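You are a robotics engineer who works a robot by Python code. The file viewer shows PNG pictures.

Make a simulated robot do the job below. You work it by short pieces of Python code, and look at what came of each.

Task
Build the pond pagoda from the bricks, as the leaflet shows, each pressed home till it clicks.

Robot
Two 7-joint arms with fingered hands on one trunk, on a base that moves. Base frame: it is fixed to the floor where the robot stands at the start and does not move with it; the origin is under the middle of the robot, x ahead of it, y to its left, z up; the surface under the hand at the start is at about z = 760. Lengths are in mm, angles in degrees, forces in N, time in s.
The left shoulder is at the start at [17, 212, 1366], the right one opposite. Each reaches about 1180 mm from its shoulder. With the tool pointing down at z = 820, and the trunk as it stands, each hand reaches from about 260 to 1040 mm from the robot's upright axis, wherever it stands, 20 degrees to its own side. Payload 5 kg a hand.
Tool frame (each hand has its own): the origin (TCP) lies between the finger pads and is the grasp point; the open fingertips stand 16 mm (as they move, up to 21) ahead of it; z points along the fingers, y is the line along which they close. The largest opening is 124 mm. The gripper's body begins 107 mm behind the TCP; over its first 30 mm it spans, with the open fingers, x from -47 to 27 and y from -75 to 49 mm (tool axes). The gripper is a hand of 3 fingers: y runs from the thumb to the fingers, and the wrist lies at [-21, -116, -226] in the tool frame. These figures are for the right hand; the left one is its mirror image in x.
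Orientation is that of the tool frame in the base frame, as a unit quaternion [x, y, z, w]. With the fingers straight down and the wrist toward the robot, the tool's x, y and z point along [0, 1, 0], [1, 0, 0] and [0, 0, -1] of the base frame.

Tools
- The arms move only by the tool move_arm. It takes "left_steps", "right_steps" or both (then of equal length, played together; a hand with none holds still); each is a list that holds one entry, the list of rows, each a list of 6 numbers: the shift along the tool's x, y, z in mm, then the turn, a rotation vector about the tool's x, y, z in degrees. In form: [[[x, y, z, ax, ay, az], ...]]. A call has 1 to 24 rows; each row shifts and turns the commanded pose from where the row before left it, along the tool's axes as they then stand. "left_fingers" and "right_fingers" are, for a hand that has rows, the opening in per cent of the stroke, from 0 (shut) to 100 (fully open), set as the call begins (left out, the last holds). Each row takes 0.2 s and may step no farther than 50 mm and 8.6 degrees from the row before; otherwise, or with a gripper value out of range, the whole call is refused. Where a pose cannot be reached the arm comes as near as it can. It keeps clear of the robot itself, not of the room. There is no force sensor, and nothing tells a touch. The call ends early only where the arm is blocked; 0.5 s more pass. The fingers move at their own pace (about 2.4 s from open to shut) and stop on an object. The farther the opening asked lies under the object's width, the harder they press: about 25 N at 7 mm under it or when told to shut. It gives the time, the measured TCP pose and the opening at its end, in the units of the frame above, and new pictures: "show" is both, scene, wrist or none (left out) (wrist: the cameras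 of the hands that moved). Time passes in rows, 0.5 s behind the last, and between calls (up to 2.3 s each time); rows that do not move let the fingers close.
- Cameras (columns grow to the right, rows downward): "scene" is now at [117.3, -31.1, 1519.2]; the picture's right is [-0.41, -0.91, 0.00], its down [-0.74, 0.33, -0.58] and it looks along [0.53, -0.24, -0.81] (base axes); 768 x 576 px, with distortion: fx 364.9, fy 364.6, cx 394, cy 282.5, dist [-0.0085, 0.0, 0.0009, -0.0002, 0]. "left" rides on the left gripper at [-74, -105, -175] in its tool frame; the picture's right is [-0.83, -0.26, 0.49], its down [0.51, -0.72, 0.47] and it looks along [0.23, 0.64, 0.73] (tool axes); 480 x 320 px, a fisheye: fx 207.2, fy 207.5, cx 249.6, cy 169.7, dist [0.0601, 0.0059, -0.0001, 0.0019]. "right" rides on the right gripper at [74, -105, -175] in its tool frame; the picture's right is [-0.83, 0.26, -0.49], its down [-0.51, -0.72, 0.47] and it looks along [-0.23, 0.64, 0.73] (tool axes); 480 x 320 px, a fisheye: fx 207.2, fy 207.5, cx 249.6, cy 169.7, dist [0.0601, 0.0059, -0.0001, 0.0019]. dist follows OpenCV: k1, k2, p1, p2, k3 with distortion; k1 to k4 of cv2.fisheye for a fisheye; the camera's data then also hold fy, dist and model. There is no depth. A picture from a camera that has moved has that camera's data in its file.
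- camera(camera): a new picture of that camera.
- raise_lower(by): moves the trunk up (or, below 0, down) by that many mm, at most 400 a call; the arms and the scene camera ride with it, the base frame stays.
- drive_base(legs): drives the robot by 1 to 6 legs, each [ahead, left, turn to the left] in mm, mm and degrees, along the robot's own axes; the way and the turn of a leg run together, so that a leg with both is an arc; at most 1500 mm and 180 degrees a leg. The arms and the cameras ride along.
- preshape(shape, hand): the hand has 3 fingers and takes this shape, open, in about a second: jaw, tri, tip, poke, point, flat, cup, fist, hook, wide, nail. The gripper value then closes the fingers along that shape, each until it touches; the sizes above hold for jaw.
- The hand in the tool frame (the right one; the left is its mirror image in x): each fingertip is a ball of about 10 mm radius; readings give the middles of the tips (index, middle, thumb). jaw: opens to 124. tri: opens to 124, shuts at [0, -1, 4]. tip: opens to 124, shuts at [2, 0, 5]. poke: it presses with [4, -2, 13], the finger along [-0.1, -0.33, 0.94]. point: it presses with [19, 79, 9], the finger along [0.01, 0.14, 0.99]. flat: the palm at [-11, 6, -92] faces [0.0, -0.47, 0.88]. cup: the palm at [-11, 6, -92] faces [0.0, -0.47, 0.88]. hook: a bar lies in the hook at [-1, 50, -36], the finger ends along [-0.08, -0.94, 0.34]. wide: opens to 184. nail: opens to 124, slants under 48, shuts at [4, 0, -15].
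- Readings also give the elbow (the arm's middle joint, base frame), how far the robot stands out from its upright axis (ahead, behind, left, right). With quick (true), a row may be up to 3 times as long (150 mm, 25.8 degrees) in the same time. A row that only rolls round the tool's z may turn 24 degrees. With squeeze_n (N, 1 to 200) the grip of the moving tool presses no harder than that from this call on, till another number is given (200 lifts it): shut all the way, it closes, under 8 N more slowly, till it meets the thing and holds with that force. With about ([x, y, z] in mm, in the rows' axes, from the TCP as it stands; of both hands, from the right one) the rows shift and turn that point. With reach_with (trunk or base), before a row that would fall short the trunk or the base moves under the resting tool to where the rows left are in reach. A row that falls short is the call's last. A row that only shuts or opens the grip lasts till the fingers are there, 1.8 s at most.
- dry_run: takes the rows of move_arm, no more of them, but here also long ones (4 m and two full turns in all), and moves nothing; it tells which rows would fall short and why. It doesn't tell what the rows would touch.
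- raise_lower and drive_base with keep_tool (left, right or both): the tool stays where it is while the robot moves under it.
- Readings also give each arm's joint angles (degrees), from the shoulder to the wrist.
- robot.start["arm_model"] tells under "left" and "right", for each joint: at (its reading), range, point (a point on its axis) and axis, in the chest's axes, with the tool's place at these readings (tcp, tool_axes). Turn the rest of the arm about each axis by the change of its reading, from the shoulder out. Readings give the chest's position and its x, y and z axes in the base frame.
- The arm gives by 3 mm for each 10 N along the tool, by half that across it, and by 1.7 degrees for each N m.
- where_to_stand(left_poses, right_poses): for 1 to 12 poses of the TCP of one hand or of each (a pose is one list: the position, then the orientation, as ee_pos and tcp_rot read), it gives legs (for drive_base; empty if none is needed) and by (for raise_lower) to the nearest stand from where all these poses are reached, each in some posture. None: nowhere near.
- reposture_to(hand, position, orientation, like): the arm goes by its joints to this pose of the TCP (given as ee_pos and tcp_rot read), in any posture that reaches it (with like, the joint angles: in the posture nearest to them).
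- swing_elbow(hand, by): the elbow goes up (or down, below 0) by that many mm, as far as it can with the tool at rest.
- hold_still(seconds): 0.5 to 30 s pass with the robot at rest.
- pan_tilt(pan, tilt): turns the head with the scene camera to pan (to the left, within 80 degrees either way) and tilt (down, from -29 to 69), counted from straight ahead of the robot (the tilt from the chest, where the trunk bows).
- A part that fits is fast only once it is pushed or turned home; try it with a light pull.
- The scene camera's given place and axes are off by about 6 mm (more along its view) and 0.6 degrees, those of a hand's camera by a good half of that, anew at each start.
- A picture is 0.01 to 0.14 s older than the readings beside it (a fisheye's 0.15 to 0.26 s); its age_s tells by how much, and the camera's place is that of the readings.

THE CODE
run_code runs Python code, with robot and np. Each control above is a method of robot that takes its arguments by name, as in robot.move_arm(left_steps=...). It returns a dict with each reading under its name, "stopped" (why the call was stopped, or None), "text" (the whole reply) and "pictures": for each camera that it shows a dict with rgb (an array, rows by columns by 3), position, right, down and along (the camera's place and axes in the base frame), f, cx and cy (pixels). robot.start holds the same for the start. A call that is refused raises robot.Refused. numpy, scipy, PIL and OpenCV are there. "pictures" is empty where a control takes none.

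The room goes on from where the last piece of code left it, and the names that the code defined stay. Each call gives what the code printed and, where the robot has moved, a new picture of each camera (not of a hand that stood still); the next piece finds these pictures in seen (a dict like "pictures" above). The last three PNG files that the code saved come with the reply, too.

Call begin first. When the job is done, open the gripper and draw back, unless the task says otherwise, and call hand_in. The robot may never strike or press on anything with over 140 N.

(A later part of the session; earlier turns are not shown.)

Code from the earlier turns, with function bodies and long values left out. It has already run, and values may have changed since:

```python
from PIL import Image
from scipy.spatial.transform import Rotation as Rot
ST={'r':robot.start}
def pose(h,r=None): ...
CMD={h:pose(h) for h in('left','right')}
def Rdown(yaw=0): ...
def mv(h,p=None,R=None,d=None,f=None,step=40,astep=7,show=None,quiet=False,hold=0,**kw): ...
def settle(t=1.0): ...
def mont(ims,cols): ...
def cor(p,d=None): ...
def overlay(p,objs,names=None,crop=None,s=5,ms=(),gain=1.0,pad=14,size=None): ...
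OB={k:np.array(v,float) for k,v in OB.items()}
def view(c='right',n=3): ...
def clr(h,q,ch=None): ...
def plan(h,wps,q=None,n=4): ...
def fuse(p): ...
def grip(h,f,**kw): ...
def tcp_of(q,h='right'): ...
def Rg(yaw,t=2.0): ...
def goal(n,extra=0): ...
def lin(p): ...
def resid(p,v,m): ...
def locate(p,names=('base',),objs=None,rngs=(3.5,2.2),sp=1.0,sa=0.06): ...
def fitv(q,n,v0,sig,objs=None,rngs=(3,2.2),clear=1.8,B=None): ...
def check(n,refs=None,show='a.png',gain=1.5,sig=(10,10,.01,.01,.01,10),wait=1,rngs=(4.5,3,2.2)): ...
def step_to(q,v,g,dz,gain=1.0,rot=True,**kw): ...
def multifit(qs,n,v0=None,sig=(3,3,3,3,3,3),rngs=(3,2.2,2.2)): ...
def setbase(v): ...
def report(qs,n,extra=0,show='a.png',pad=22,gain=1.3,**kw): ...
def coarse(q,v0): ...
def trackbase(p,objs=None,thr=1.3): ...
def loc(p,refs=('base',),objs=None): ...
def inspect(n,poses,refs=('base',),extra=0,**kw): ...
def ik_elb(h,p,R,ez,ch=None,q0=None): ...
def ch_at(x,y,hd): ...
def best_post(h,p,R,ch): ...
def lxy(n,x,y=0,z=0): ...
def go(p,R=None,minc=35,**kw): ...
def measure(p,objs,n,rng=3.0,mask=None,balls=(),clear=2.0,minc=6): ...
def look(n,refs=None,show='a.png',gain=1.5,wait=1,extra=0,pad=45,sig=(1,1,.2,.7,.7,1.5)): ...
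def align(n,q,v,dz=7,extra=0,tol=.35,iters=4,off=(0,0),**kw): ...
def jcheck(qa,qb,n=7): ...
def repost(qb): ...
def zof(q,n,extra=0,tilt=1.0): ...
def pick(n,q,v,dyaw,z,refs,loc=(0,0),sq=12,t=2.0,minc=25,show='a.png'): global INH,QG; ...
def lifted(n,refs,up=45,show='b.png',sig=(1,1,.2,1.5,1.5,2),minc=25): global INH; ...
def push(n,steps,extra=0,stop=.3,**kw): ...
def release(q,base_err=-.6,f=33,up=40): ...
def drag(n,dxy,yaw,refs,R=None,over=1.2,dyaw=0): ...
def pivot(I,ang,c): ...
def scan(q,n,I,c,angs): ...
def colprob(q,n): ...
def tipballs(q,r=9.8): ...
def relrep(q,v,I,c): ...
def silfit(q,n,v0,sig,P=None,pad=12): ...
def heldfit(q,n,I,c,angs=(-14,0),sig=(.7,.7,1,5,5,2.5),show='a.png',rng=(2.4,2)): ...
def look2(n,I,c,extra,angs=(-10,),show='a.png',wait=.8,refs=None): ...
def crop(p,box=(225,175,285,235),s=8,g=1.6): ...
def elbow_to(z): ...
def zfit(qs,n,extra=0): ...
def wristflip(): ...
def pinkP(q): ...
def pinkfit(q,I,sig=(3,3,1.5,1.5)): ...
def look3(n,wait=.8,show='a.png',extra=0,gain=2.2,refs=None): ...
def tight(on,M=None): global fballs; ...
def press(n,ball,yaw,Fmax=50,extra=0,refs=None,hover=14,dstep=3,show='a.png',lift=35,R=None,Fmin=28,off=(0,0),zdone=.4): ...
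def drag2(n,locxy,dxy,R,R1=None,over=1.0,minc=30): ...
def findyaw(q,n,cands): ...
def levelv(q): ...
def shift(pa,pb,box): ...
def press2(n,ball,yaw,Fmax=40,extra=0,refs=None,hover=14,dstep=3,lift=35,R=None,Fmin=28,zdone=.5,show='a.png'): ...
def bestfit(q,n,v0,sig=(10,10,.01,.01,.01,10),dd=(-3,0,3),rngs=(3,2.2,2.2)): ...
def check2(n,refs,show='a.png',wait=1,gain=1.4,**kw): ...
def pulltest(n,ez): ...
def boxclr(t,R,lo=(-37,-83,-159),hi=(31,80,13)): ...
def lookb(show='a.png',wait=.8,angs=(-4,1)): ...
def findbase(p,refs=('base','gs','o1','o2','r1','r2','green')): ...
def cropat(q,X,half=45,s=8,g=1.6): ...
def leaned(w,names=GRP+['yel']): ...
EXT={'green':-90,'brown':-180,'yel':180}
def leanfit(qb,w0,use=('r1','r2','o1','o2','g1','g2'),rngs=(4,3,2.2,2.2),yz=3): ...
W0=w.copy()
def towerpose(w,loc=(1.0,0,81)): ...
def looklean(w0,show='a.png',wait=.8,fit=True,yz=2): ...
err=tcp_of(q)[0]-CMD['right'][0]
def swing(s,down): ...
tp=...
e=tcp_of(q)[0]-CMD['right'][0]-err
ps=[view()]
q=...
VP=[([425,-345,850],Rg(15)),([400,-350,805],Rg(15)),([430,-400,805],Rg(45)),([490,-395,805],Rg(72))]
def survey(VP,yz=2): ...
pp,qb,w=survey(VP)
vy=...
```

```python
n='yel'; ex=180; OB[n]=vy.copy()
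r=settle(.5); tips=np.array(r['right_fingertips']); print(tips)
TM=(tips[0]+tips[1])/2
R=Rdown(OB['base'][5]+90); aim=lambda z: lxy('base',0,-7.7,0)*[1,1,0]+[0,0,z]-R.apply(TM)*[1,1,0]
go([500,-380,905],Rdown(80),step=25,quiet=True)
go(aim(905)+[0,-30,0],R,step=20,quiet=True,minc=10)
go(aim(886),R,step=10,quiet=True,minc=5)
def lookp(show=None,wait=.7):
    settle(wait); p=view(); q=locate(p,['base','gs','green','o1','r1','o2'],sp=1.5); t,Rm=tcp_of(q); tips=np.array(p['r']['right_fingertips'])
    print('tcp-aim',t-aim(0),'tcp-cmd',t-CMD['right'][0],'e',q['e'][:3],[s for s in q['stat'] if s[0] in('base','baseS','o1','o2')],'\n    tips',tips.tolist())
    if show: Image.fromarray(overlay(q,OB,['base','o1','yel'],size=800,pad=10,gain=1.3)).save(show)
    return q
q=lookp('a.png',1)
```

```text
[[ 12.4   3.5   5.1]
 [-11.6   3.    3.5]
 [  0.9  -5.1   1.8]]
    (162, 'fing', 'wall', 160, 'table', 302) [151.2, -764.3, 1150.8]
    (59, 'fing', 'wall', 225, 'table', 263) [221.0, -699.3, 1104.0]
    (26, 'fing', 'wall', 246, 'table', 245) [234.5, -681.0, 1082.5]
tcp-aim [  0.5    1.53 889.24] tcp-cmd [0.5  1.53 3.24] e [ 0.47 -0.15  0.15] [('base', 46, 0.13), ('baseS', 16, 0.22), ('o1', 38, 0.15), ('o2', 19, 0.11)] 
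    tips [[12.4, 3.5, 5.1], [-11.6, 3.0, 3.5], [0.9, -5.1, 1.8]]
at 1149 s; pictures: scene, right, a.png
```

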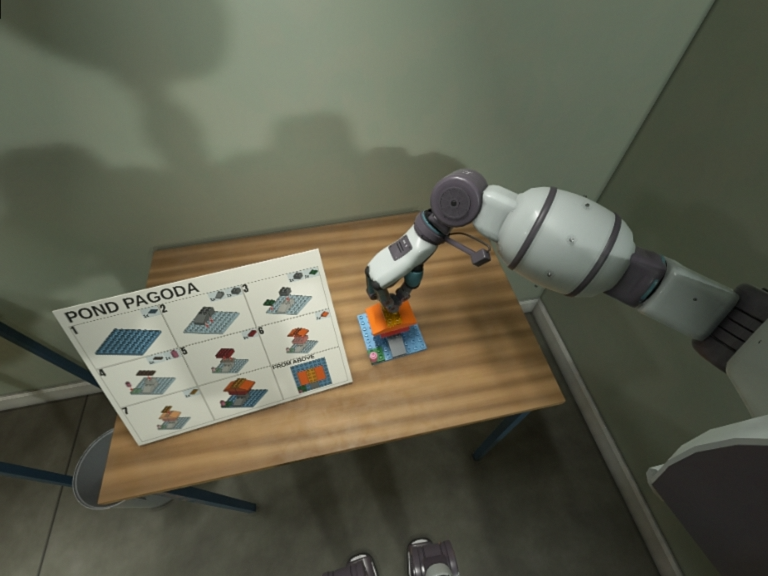

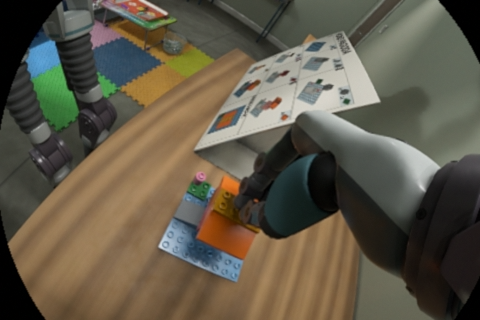

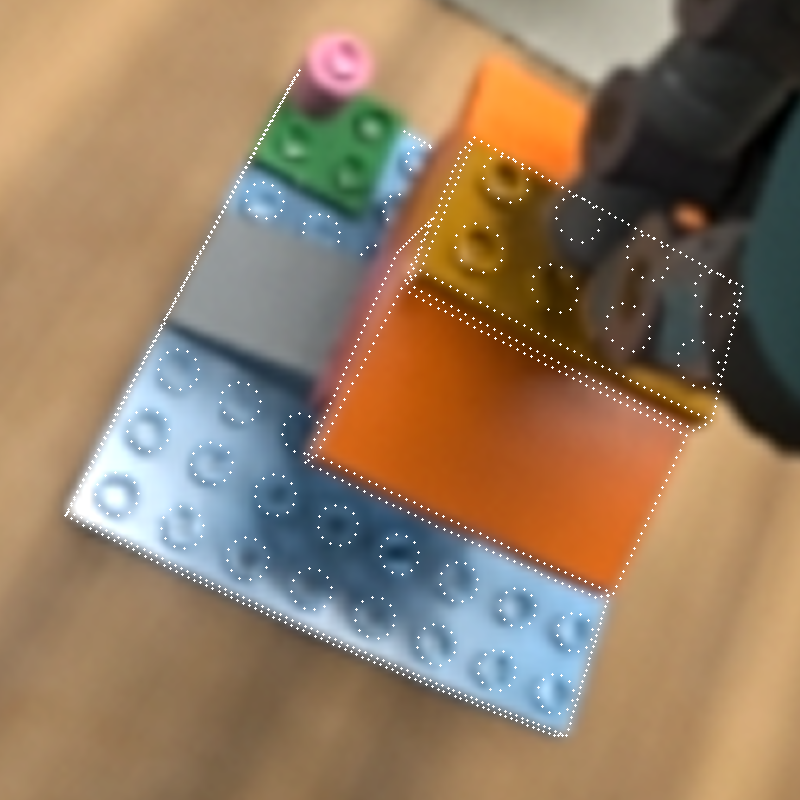

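```python
err=tcp_of(q)[0]-CMD['right'][0]
R=Rdown(OB['base'][5]+90)*Rot.from_euler('y',2.5,degrees=True)
mv('right',aim(880)-err,R,step=4,quiet=True); q=lookp()
e=tcp_of(q)[0]-aim(880)
if np.abs(e[:2]).max()>.7: mv('right',d=-e*[.8,.8,0],quiet=True); q=lookp()
err=tcp_of(q)[0]-CMD['right'][0]; t0=tcp_of(q)[0]; tip0=np.array(q['r']['right_fingertips']); ims=[crop(q,(175,160,285,270),s=4,g=1.4)]
for i in range(9):
    mv('right',d=[0,0,-2],step=2,quiet=True); q=lookp(wait=.6); t=tcp_of(q)[0]; F=(t-CMD['right'][0]-err)[2]*3.33
    dt=(np.array(q['r']['right_fingertips'])-tip0)[:2].mean(0); lat=(t-t0)[:2]+R.apply(dt)[:2]; print('  => F',round(F,1),'z',round(t[2],2),'bend',dt,'lat',lat); ims.append(crop(q,(175,160,285,270),s=4,g=1.4))
    if F>27 or np.abs(lat).max()>2.8: break
Image.fromarray(mont(ims,4)).save('a.png')
```

```text
tcp-aim [ -0.57   0.21 879.84] tcp-cmd [-0.07  1.74  3.08] e [ 0.12 -0.86 -0.14] [('base', 40, 0.13), ('baseS', 18, 0.16), ('o1', 30, 0.13), ('o2', 17, 0.1)] 
    tips [[12.4, 3.5, 5.1], [-11.6, 3.0, 3.5], [0.9, -5.1, 1.8]]
tcp-aim [ -0.57   0.21 878.86] tcp-cmd [-0.07  1.74  4.1 ] e [ 0.42 -0.15 -0.04] [('base', 40, 0.11), ('baseS', 17, 0.24), ('o1', 29, 0.12), ('o2', 17, 0.08)] 
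    tips [[12.4, 3.5, 5.1], [-11.6, 3.0, 3.5], [0.9, -5.1, 1.8]]
  => F 3.4 z 878.86 bend [0. 0. 0.] lat [0. 0.]
tcp-aim [ -1.37   0.88 876.92] tcp-cmd [-0.87  2.41  4.17] e [-0.18 -0.63 -0.11] [('base', 41, 0.13), ('baseS', 17, 0.21), ('o1', 27, 0.14), ('o2', 15, 0.08)] 
    tips [[13.3, 4.0, 4.4], [-13.0, 2.2, 3.7], [0.1, -7.3, 3.3]]
  => F 3.6 z 876.92 bend [-0.25 -0.15 -0.25] lat [-0.52  0.55]
tcp-aim [ -2.14   0.9  876.09] tcp-cmd [-1.64  2.43  5.33] e [-0.87  0.14  0.03] [('base', 41, 0.13), ('baseS', 18, 0.21), ('o1', 21, 0.13), ('o2', 15, 0.17)] 
    tips [[13.1, 3.9, 5.6], [-13.0, 2.0, 3.3], [0.7, -7.6, 3.3]]
  => F 7.5 z 876.09 bend [-0.35 -0.3   0.15] lat [-1.19  0.42]
tcp-aim [ -0.42   2.11 874.97] tcp-cmd [0.08 3.64 6.21] e [0.51 1.18 0.01] [('base', 44, 0.25), ('baseS', 18, 0.33), ('o1', 26, 0.27), ('o2', 17, 0.54)] 
    tips [[12.2, 4.3, 4.3], [-13.3, 0.8, 2.2], [1.8, -5.9, 2.5]]
  => F 10.4 z 874.97 bend [-0.95 -0.7  -1.05] lat [1.21 1.29]
tcp-aim [  0.27   2.45 874.49] tcp-cmd [0.78 3.98 7.74] e [ 1.07  1.24 -0.25] [('base', 46, 0.24), ('baseS', 17, 0.27), ('o1', 24, 0.25), ('o2', 17, 0.55)] 
    tips [[12.5, 3.8, 4.6], [-13.3, 0.8, 2.2], [1.6, -4.4, 1.7]]
  => F 15.5 z 874.49 bend [-0.8  -0.95 -0.9 ] lat [1.77 1.37]
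tcp-aim [ -0.45   1.74 873.02] tcp-cmd [0.06 3.27 8.27] e [0.66 1.7  0.33] [('base', 46, 0.26), ('baseS', 18, 0.27), ('o1', 27, 0.17), ('o2', 17, 0.57)] 
    tips [[11.4, 4.9, 4.0], [-12.1, 0.4, 2.0], [1.6, -4.4, 1.7]]
  => F 17.3 z 873.02 bend [-0.75 -0.6  -1.3 ] lat [0.99 1.01]
tcp-aim [  0.88   2.27 872.81] tcp-cmd [ 1.38  3.8  10.05] e [ 1.6   2.14 -0.3 ] [('base', 46, 0.27), ('baseS', 18, 0.3), ('o1', 26, 0.15), ('o2', 18, 0.57)] 
    tips [[12.6, 4.0, 3.8], [-12.1, 0.4, 2.0], [1.6, -4.4, 1.7]]
  => F 23.2 z 872.81 bend [-0.15 -1.05 -1.4 ] lat [1.76 1.03]
tcp-aim [ -1.04   2.05 872.05] tcp-cmd [-0.54  3.58 11.29] e [ 0.94  1.27 -0.37] [('base', 46, 0.27), ('baseS', 18, 0.31), ('o1', 25, 0.24), ('o2', 18, 0.58)] 
    tips [[11.2, 3.4, 4.5], [-12.1, 0.4, 2.0], [1.6, -4.4, 1.7]]
  => F 27.3 z 872.05 bend [-0.85 -1.35 -1.05] lat [0.55 0.58]
at 1164 s; pictures: scene, right, a.png
```

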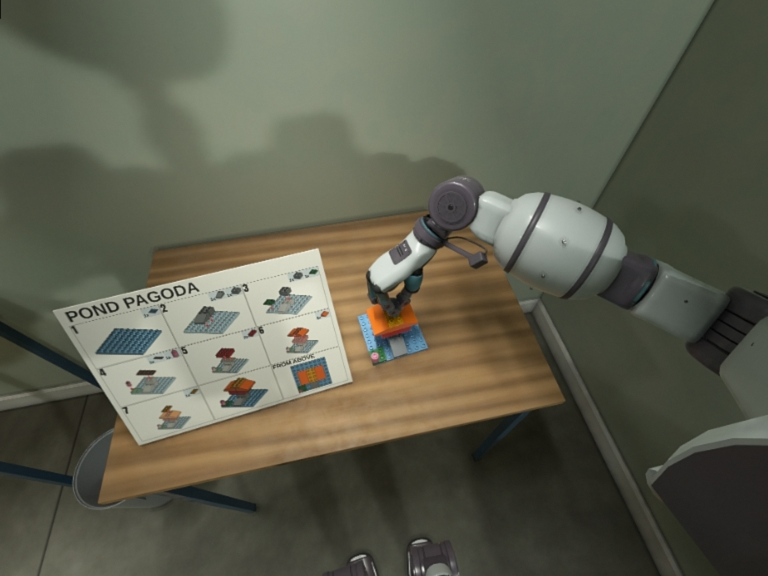

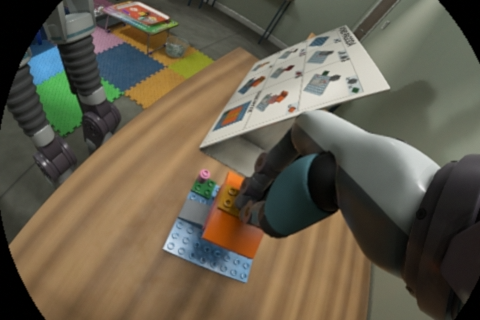

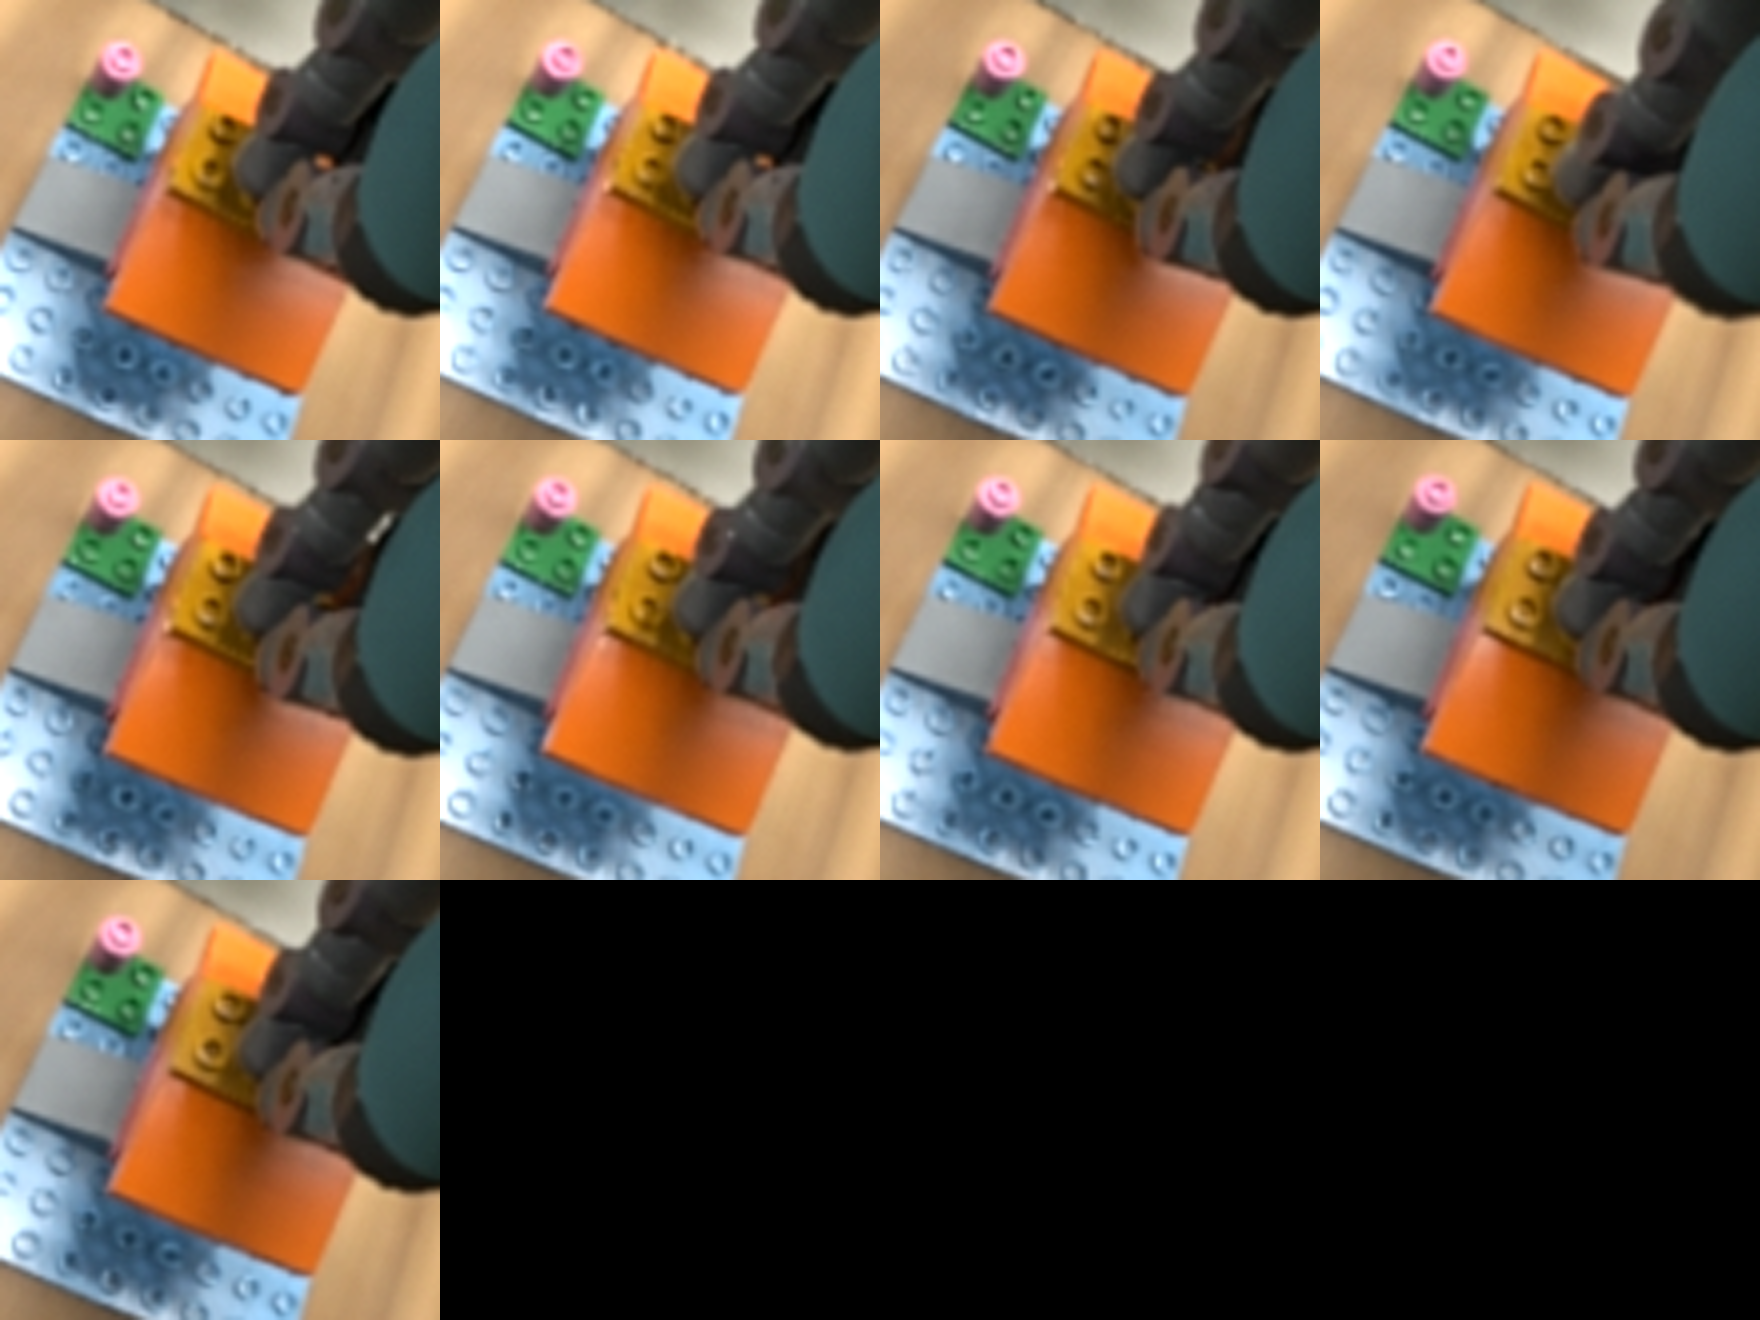

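```python
mv('right',d=[0,0,-2],step=2,quiet=True); q=lookp(wait=.6); t=tcp_of(q)[0]; F=(t-CMD['right'][0]-err)[2]*3.33; print('F',F,t[2])
mv('right',d=[0,0,F/3.33+9],step=2,quiet=True); mv('right',d=[0,0,25],step=8,quiet=True)
go(CMD['right'][0]+[0,-70,0],step=15,quiet=True,minc=10)
go([490,-370,905],Rg(30),step=25,quiet=True)
OB[n]=goal(n,ex)
pp,qb,w=survey(VP,yz=0)
zfit(qb,'yel',180)
for z0 in(0,2):
    vy,M=multifit(qb,'yel',v0=goal('yel',180)+[0,0,z0,0,0,0],sig=(.7,.7,3,3,3,1),rngs=(2.4,2.2,2.2)); print(vy-goal('yel',180),[(len(m['w']),round(float(np.median(np.abs(resid(q,vy,m)))),2)) for q,m in M])
Image.fromarray(mont([cropat(q,lxy('base',0,0,55),half=50,s=7,g=1.5) for q in qb],2)).save('b.png')
```

```text
tcp-aim [ -1.15   2.33 872.09] tcp-cmd [-0.64  3.86 13.33] e [ 0.9   1.18 -0.09] [('base', 46, 0.25), ('baseS', 16, 0.33), ('o1', 29, 0.25), ('o2', 18, 0.6)] 
    tips [[11.2, 3.4, 4.5], [-12.8, -0.1, 1.6], [1.6, -4.4, 1.7]]
F 34.11844831450642 872.087540251964
    (97, 'fing', 'wall', 209, 'table', 273) [209.1, -716.9, 1114.4]
    (192, 'fing', 'wall', 154, 'table', 292) [88.1, -771.4, 1138.6]
base [ 503.99 -238.44  761.51    0.      0.      6.48] [-1.93 -1.76  0.    0.    0.    1.02] 60.25302639247468 [('E', 24, 0.05), ('S', 20, 0.19)]
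[array([ 0.19,  0.14, -0.33]), array([-0.5 , -0.01,  0.26]), array([-0.26,  0.37,  0.56]), array([ 0.11, -0.02,  0.23])]
lean [-0.14 -0.14  0.26 -0.04 -0.22 -0.11] n 507 med 0.13
   yel z over home 0.32 [(20, 0.19), (8, 0.02)]
   yel z over home 0.34 [(14, 0.31), (8, 0.11)]
   yel z over home 0.22 [(37, 0.11), (8, 0.06)]
   yel z over home 0.39 [(31, 0.12), (8, 0.11)]
[-0.2  -0.02  0.52 -0.79  0.24  0.19] [(21, 0.18), (8, 0.06), (14, 0.26), (8, 0.12), (38, 0.11), (8, 0.08), (31, 0.12), (8, 0.09)]
[-0.25 -0.04  0.53 -0.77  0.23  0.23] [(21, 0.19), (8, 0.07), (14, 0.25), (8, 0.19), (38, 0.1), (8, 0.08), (31, 0.12), (8, 0.11)]
at 1182 s; pictures: scene, right, b.png
```

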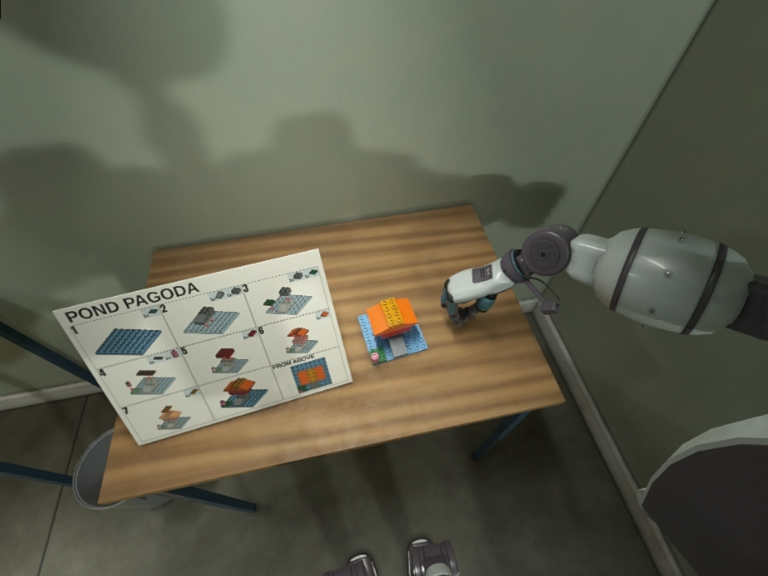

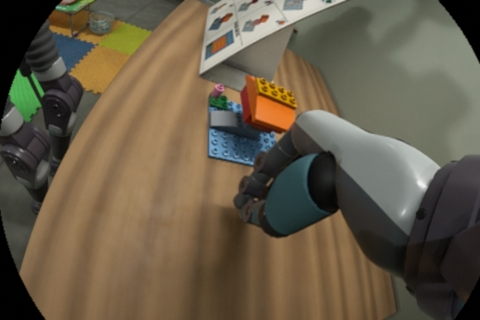

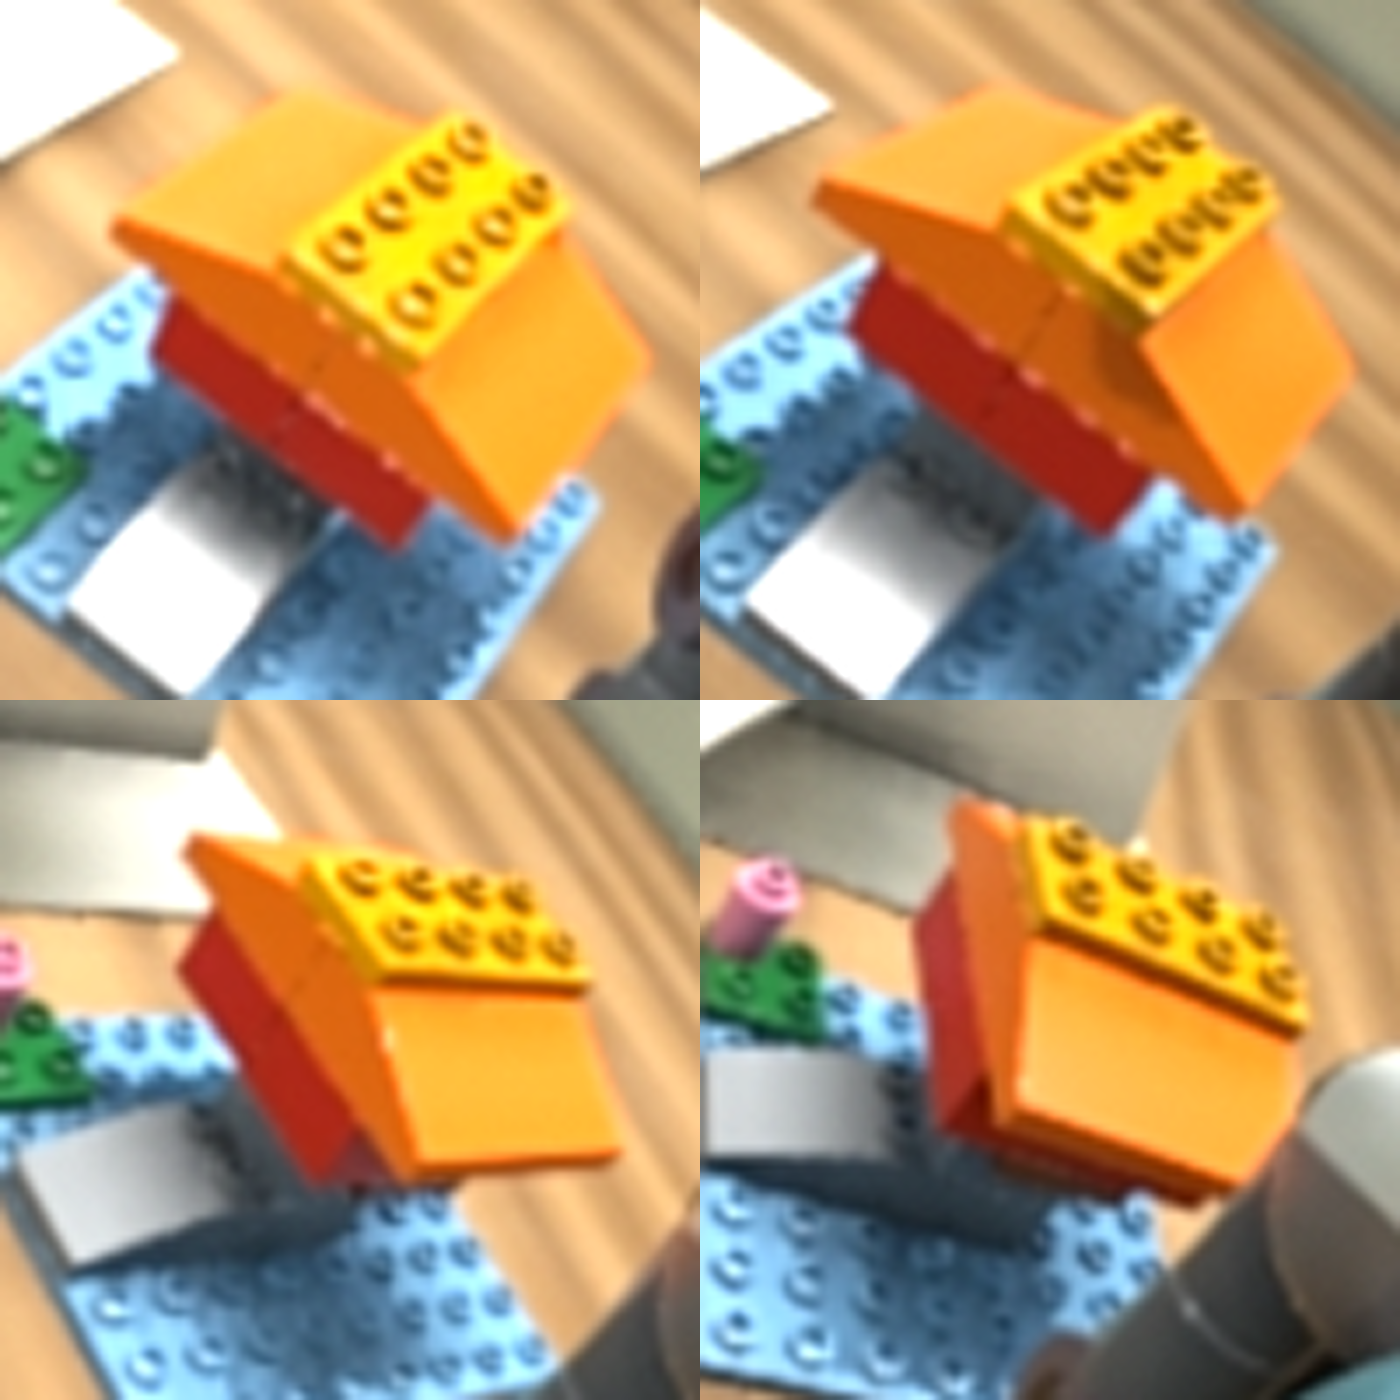

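```python
def rowpress(Y,Fmax=28,X=0,z0=879):
    global R,aim
    r=settle(.5); tips=np.array(r['right_fingertips']); TM=(tips[0]+tips[1])/2; print(tips)
    R=Rdown(OB['base'][5]+90)*Rot.from_euler('y',2.5,degrees=True); aim=lambda z: lxy('base',X,Y,0)*[1,1,0]+[0,0,z]-R.apply(TM)*[1,1,0]
    go(aim(905)+[0,-40,0],R,step=20,quiet=True,minc=5)
    mv('right',aim(886),R,step=10,quiet=True); print(clr('right',ST['r']['right_joint angles']),boxclr(aim(880),R,hi=(31,62,13))); q=lookp(None,1); err=tcp_of(q)[0]-CMD['right'][0]
    mv('right',aim(z0+1.5)-err,R,step=4,quiet=True); q=lookp(); e=tcp_of(q)[0]-aim(z0)
    if np.abs(e[:2]).max()>.8: mv('right',d=-e*[.8,.8,0],quiet=True); q=lookp()
    t0=pose('right')[0]; e0=t0-CMD['right'][0]; tip0=np.array(q['r']['right_fingertips']); ims=[crop(q,(175,160,285,270),s=4,g=1.4)]
    for i in range(10):
        mv('right',d=[0,0,-2],step=2,quiet=True); settle(.6); p=view(n=2); t=pose('right')[0]; F=(t-CMD['right'][0]-e0)[2]*3.33
        dt=(np.array(p['r']['right_fingertips'])-tip0)[:2].mean(0); lat=(t-t0)[:2]+R.apply(dt)[:2]; print('  => F',round(F,1),'dz',round(t[2]-t0[2],2),'bend',dt,'lat',lat); ims.append(crop(p,(175,160,285,270),s=4,g=1.4))
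        if F>Fmax or np.abs(lat).max()>3.2: break
    Image.fromarray(mont(ims,4)).save('a.png')
    mv('right',d=[0,0,F/3.33+9],step=2,quiet=True); mv('right',d=[0,0,22],step=8,quiet=True)
    mv('right',d=[0,-80,0],step=15,quiet=True)
go([495,-385,905],Rdown(80),step=25,quiet=True)
rowpress(6.0)
```

```text
(166, 'fing', 'wall', 145, 'table', 314) [156.4, -779.7, 1195.9]
[[ 13.4   5.2   5.1]
 [-13.    0.2   2.3]
 [  0.9  -3.7   2.2]]
    (53, 'fing', 'wall', 218, 'table', 293) [244.0, -708.5, 1132.1]
(13, 'fing', 'wall', 243, 'table', 272) (np.float64(46.9), array([-37. ,  62. , -94.5]))
tcp-aim [ -0.55   0.69 889.12] tcp-cmd [-0.55  0.69  3.12] e [-0.78 -0.09  0.53] [('base', 41, 0.08), ('baseS', 17, 0.18), ('o1', 16, 0.14), ('o2', 18, 0.07)] 
    tips [[13.4, 5.2, 5.1], [-13.0, 0.2, 2.3], [0.9, -3.7, 2.2]]
tcp-aim [  0.29   0.67 879.31] tcp-cmd [-0.27  1.37  1.93] e [-0.45 -0.14  0.81] [('base', 45, 0.14), ('baseS', 18, 0.25), ('o1', 19, 0.1), ('o2', 17, 0.06)] 
    tips [[13.4, 5.2, 5.1], [-13.0, 0.2, 2.3], [0.9, -3.7, 2.2]]
  => F 3.0 dz -1.1 bend [0. 0. 0.] lat [-0.8 -0.4]
  => F 3.3 dz -3.0 bend [-0.05 -0.5  -0.55] lat [ 0.63 -1.29]
  => F 9.3 dz -3.2 bend [-0.05 -0.5  -0.55] lat [ 0.53 -0.99]
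  => F 14.3 dz -3.7 bend [-0.05 -0.5  -0.55] lat [-0.17  0.41]
  => F 20.0 dz -4.0 bend [-0.05 -0.5  -0.55] lat [-0.17  0.41]
  => F 24.3 dz -4.7 bend [-0.7 -0.3 -0.8] lat [-0.04  0.08]
  => F 31.3 dz -4.6 bend [-0.7 -0.3 -0.8] lat [0.56 0.58]
at 1202 s; pictures: scene, right, a.png
```

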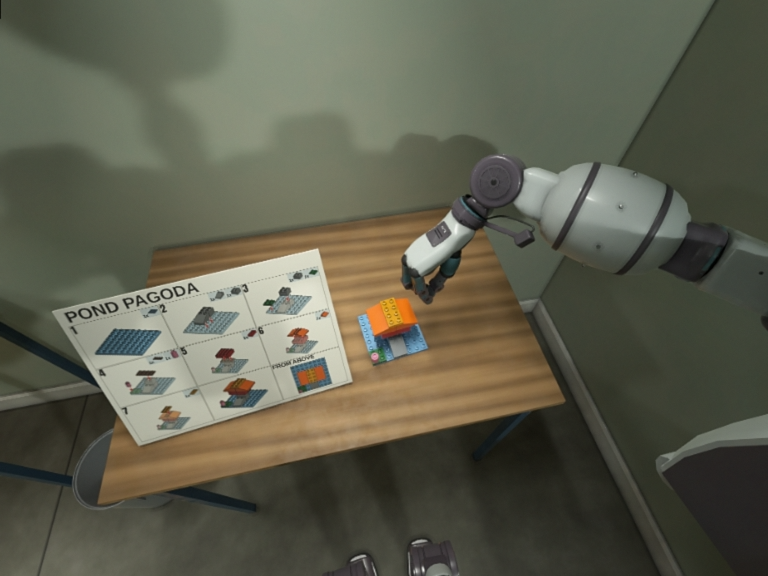

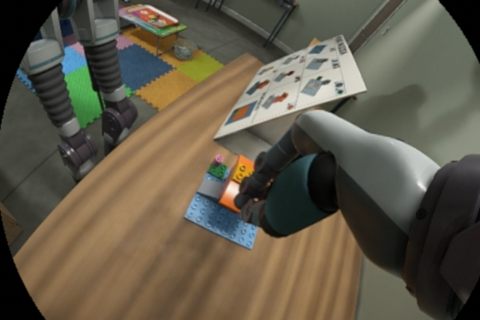

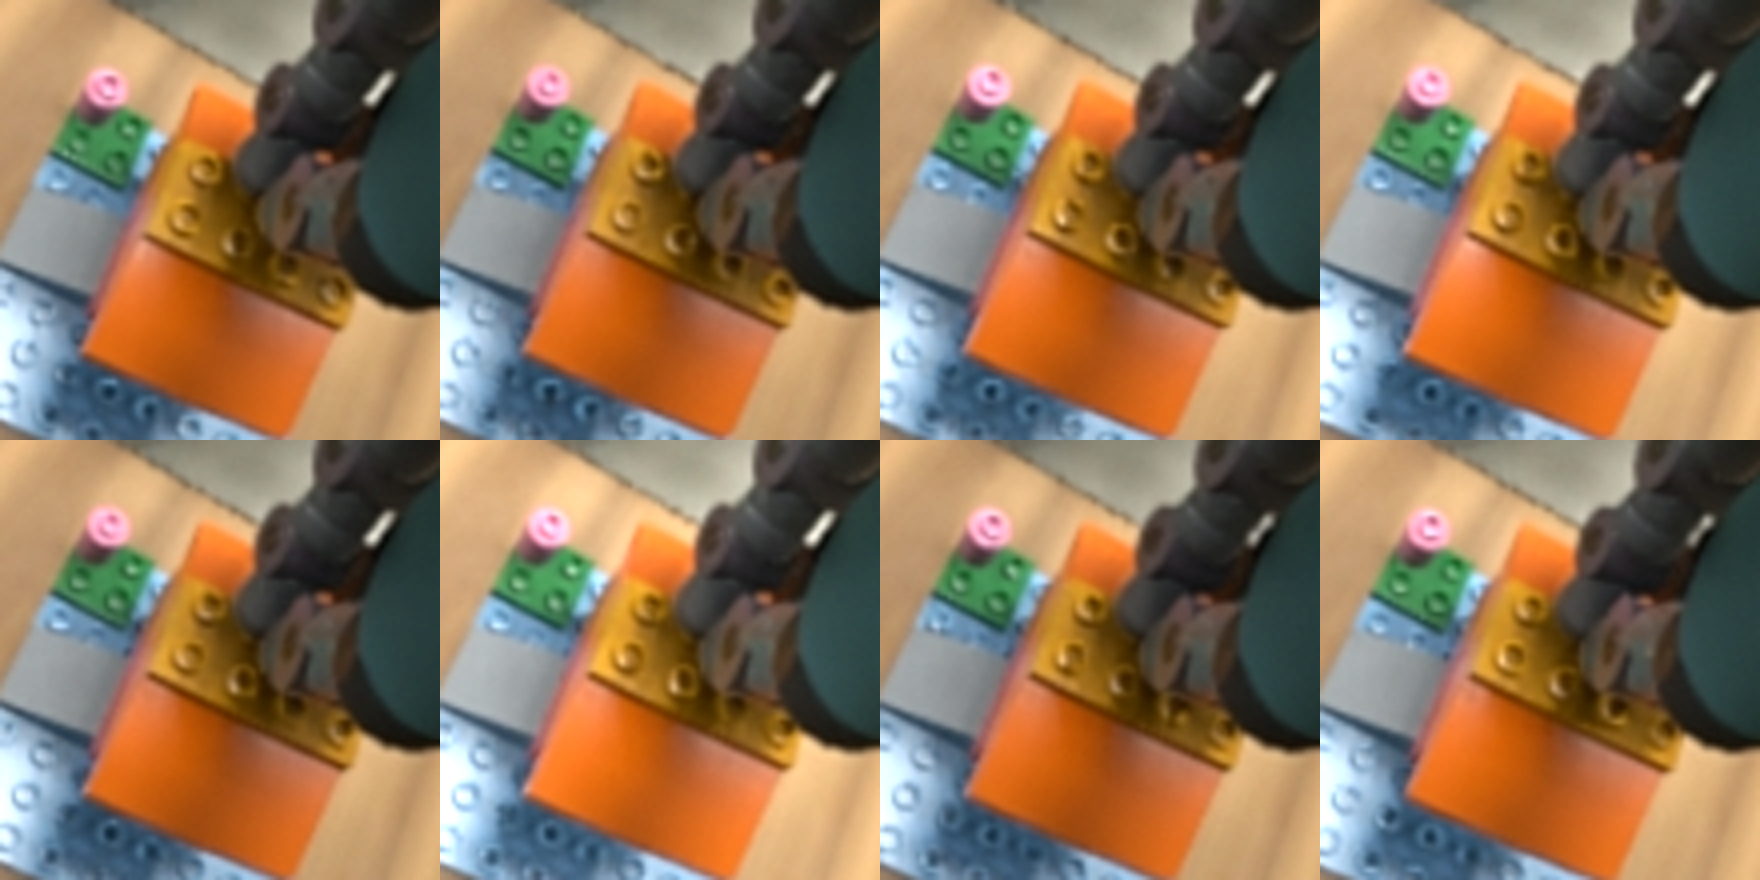

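```python
go([480,-380,905],Rg(30),step=25,quiet=True); elbow_to(1030)
VP2=[([425,-345,850],Rg(15)),([385,-300,810],Rg(10)),([375,-340,795],Rg(15)),([430,-400,800],Rg(45)),([490,-395,800],Rg(72)),([640,-375,810],Rg(100))]
plan('right',VP2)
```

```text
(199, 'fing', 'wall', 131, 'table', 312) [105.8, -796.0, 1188.9]
elbow [6.8, 48.0, -12.5, 130.7, 41.3, -66.5, 8.6] [27.9, -707.3, 1034.8] [0.2 2.4 1.6]
[ 425. -345.  850.] q [ -4.  37. -14. 135.  18. -69.  22.] e 0.0 elb [ -48. -640.  980.] end (180, 'fing', 'wall', 285, 'table', 218) worst (180, 'fing')
[ 385. -300.  810.] q [ -9.  30. -19. 135.   3. -69.  26.] e 0.0 elb [ -97. -584.  954.] end (138, 'fing', 'wall', 341, 'table', 207) worst (138, 'fing')
[ 375. -340.  795.] q [-13.  37. -16. 134.  11. -61.  24.] e 0.0 elb [-107. -637.  992.] end (171, 'fing', 'wall', 288, 'table', 198) worst (146, 'fing')
[ 430. -400.  800.] q [  1.  59. -22. 123.  51. -44.  -8.] e 0.0 elb [   5. -759. 1101.] end (202, 'fing', 'wall', 166, 'table', 203) worst (178, 'fing')
[ 490. -395.  800.] q [ 20.  55. -31. 109.  79. -56. -48.] e 0.0 elb [  91. -738. 1081.] end (185, 'fing', 'wall', 187, 'table', 203) worst (185, 'fing')
[ 640. -375.  810.] q [ 46.  38. -40.  78.  88. -82. -81.] e 0.0 elb [ 263. -633. 1059.] end (211, 'fing', 'wall', 155, 'table', 202) worst (186, 'fing')
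at 1206 s; pictures: scene, right
```

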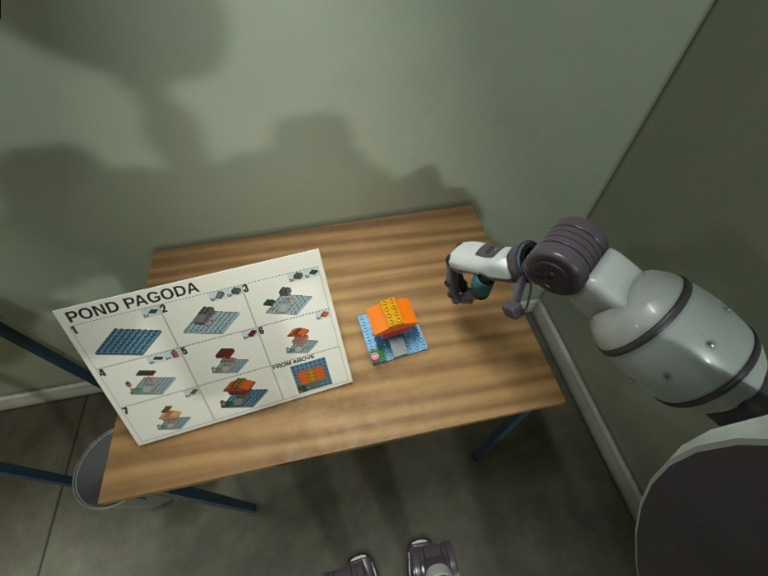

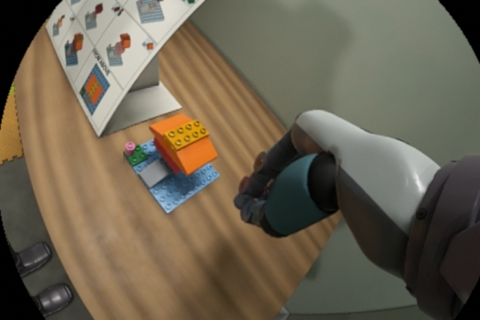

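```python
pp,qb,w=survey(VP2,yz=0)
for k in ['gs','green','pink','g1','g2','brown','r1','r2','o1','o2','yel']:
    g=goal(k,EXT.get(k,0)); v,M=multifit(qb,k,v0=g+[0,0,.8,0,0,0],sig=(.3,.3,3,2,2,.5),rngs=(2.4,2.2,2.2))
    r_=np.concatenate([resid(q,v,m) for q,m in M]) if M else np.zeros(1); print(k,(v-g).round(2),len(r_),np.median(np.abs(r_)).round(2))
Image.fromarray(mont([cropat(q,lxy('base',-15,5,40),half=62,s=5,g=1.5) for q in qb],3)).save('b.png')
Image.fromarray(mont([overlay(q,OB,['green','pink','gs'],size=620,pad=8,gain=1.5) for q in qb[:3]],3)).save('a.png')
```

```text
base [ 503.84 -239.25  761.51    0.      0.      6.64] [-0.16 -0.82  0.    0.    0.    0.16] 57.382259839316525 [('E', 23, 0.06), ('S', 18, 0.21)]
[array([-0.14,  0.07,  0.18]), array([ 0.2 , -1.19,  0.06]), array([-0.15, -1.23, -0.11]), array([-0.25, -1.2 , -0.11]), array([-1.05, -0.58, -0.66]), array([-0.86, -0.54,  0.46])]
lean [ 0.01 -0.05  0.02 -0.27  0.03 -0.04] n 711 med 0.12
gs [ 0.11  0.1   0.04  0.86 -0.04  0.21] 109 0.09
green [ 0.22  0.1  -0.25 -0.57  1.05 -0.34] 42 0.13
pink [ 0.05 -0.1   0.19  0.87 -1.2  -0.  ] 40 0.1
g1 [-0.01 -0.01  0.79  0.03 -0.03 -0.01] 2 0.19
g2 [ 0.01 -0.05 -3.14  0.47 -0.09  0.01] 8 0.08
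brown [ 0.   -0.01 -1.38 -0.23  0.69 -0.01] 7 0.17
r1 [-0.11 -0.12  0.63 -0.03 -0.34 -0.03] 94 0.1
r2 [ 0.11 -0.03  1.16  0.22 -1.94 -0.01] 72 0.09
o1 [-0.06  0.17  0.1   0.18 -0.1   0.05] 285 0.08
o2 [ 0.32  0.1  -0.17  0.18  0.18 -0.16] 185 0.09
yel [ 0.02 -0.05  0.11  0.51 -0.07  0.28] 232 0.12
at 1220 s; pictures: scene, right, b.png, a.png
```

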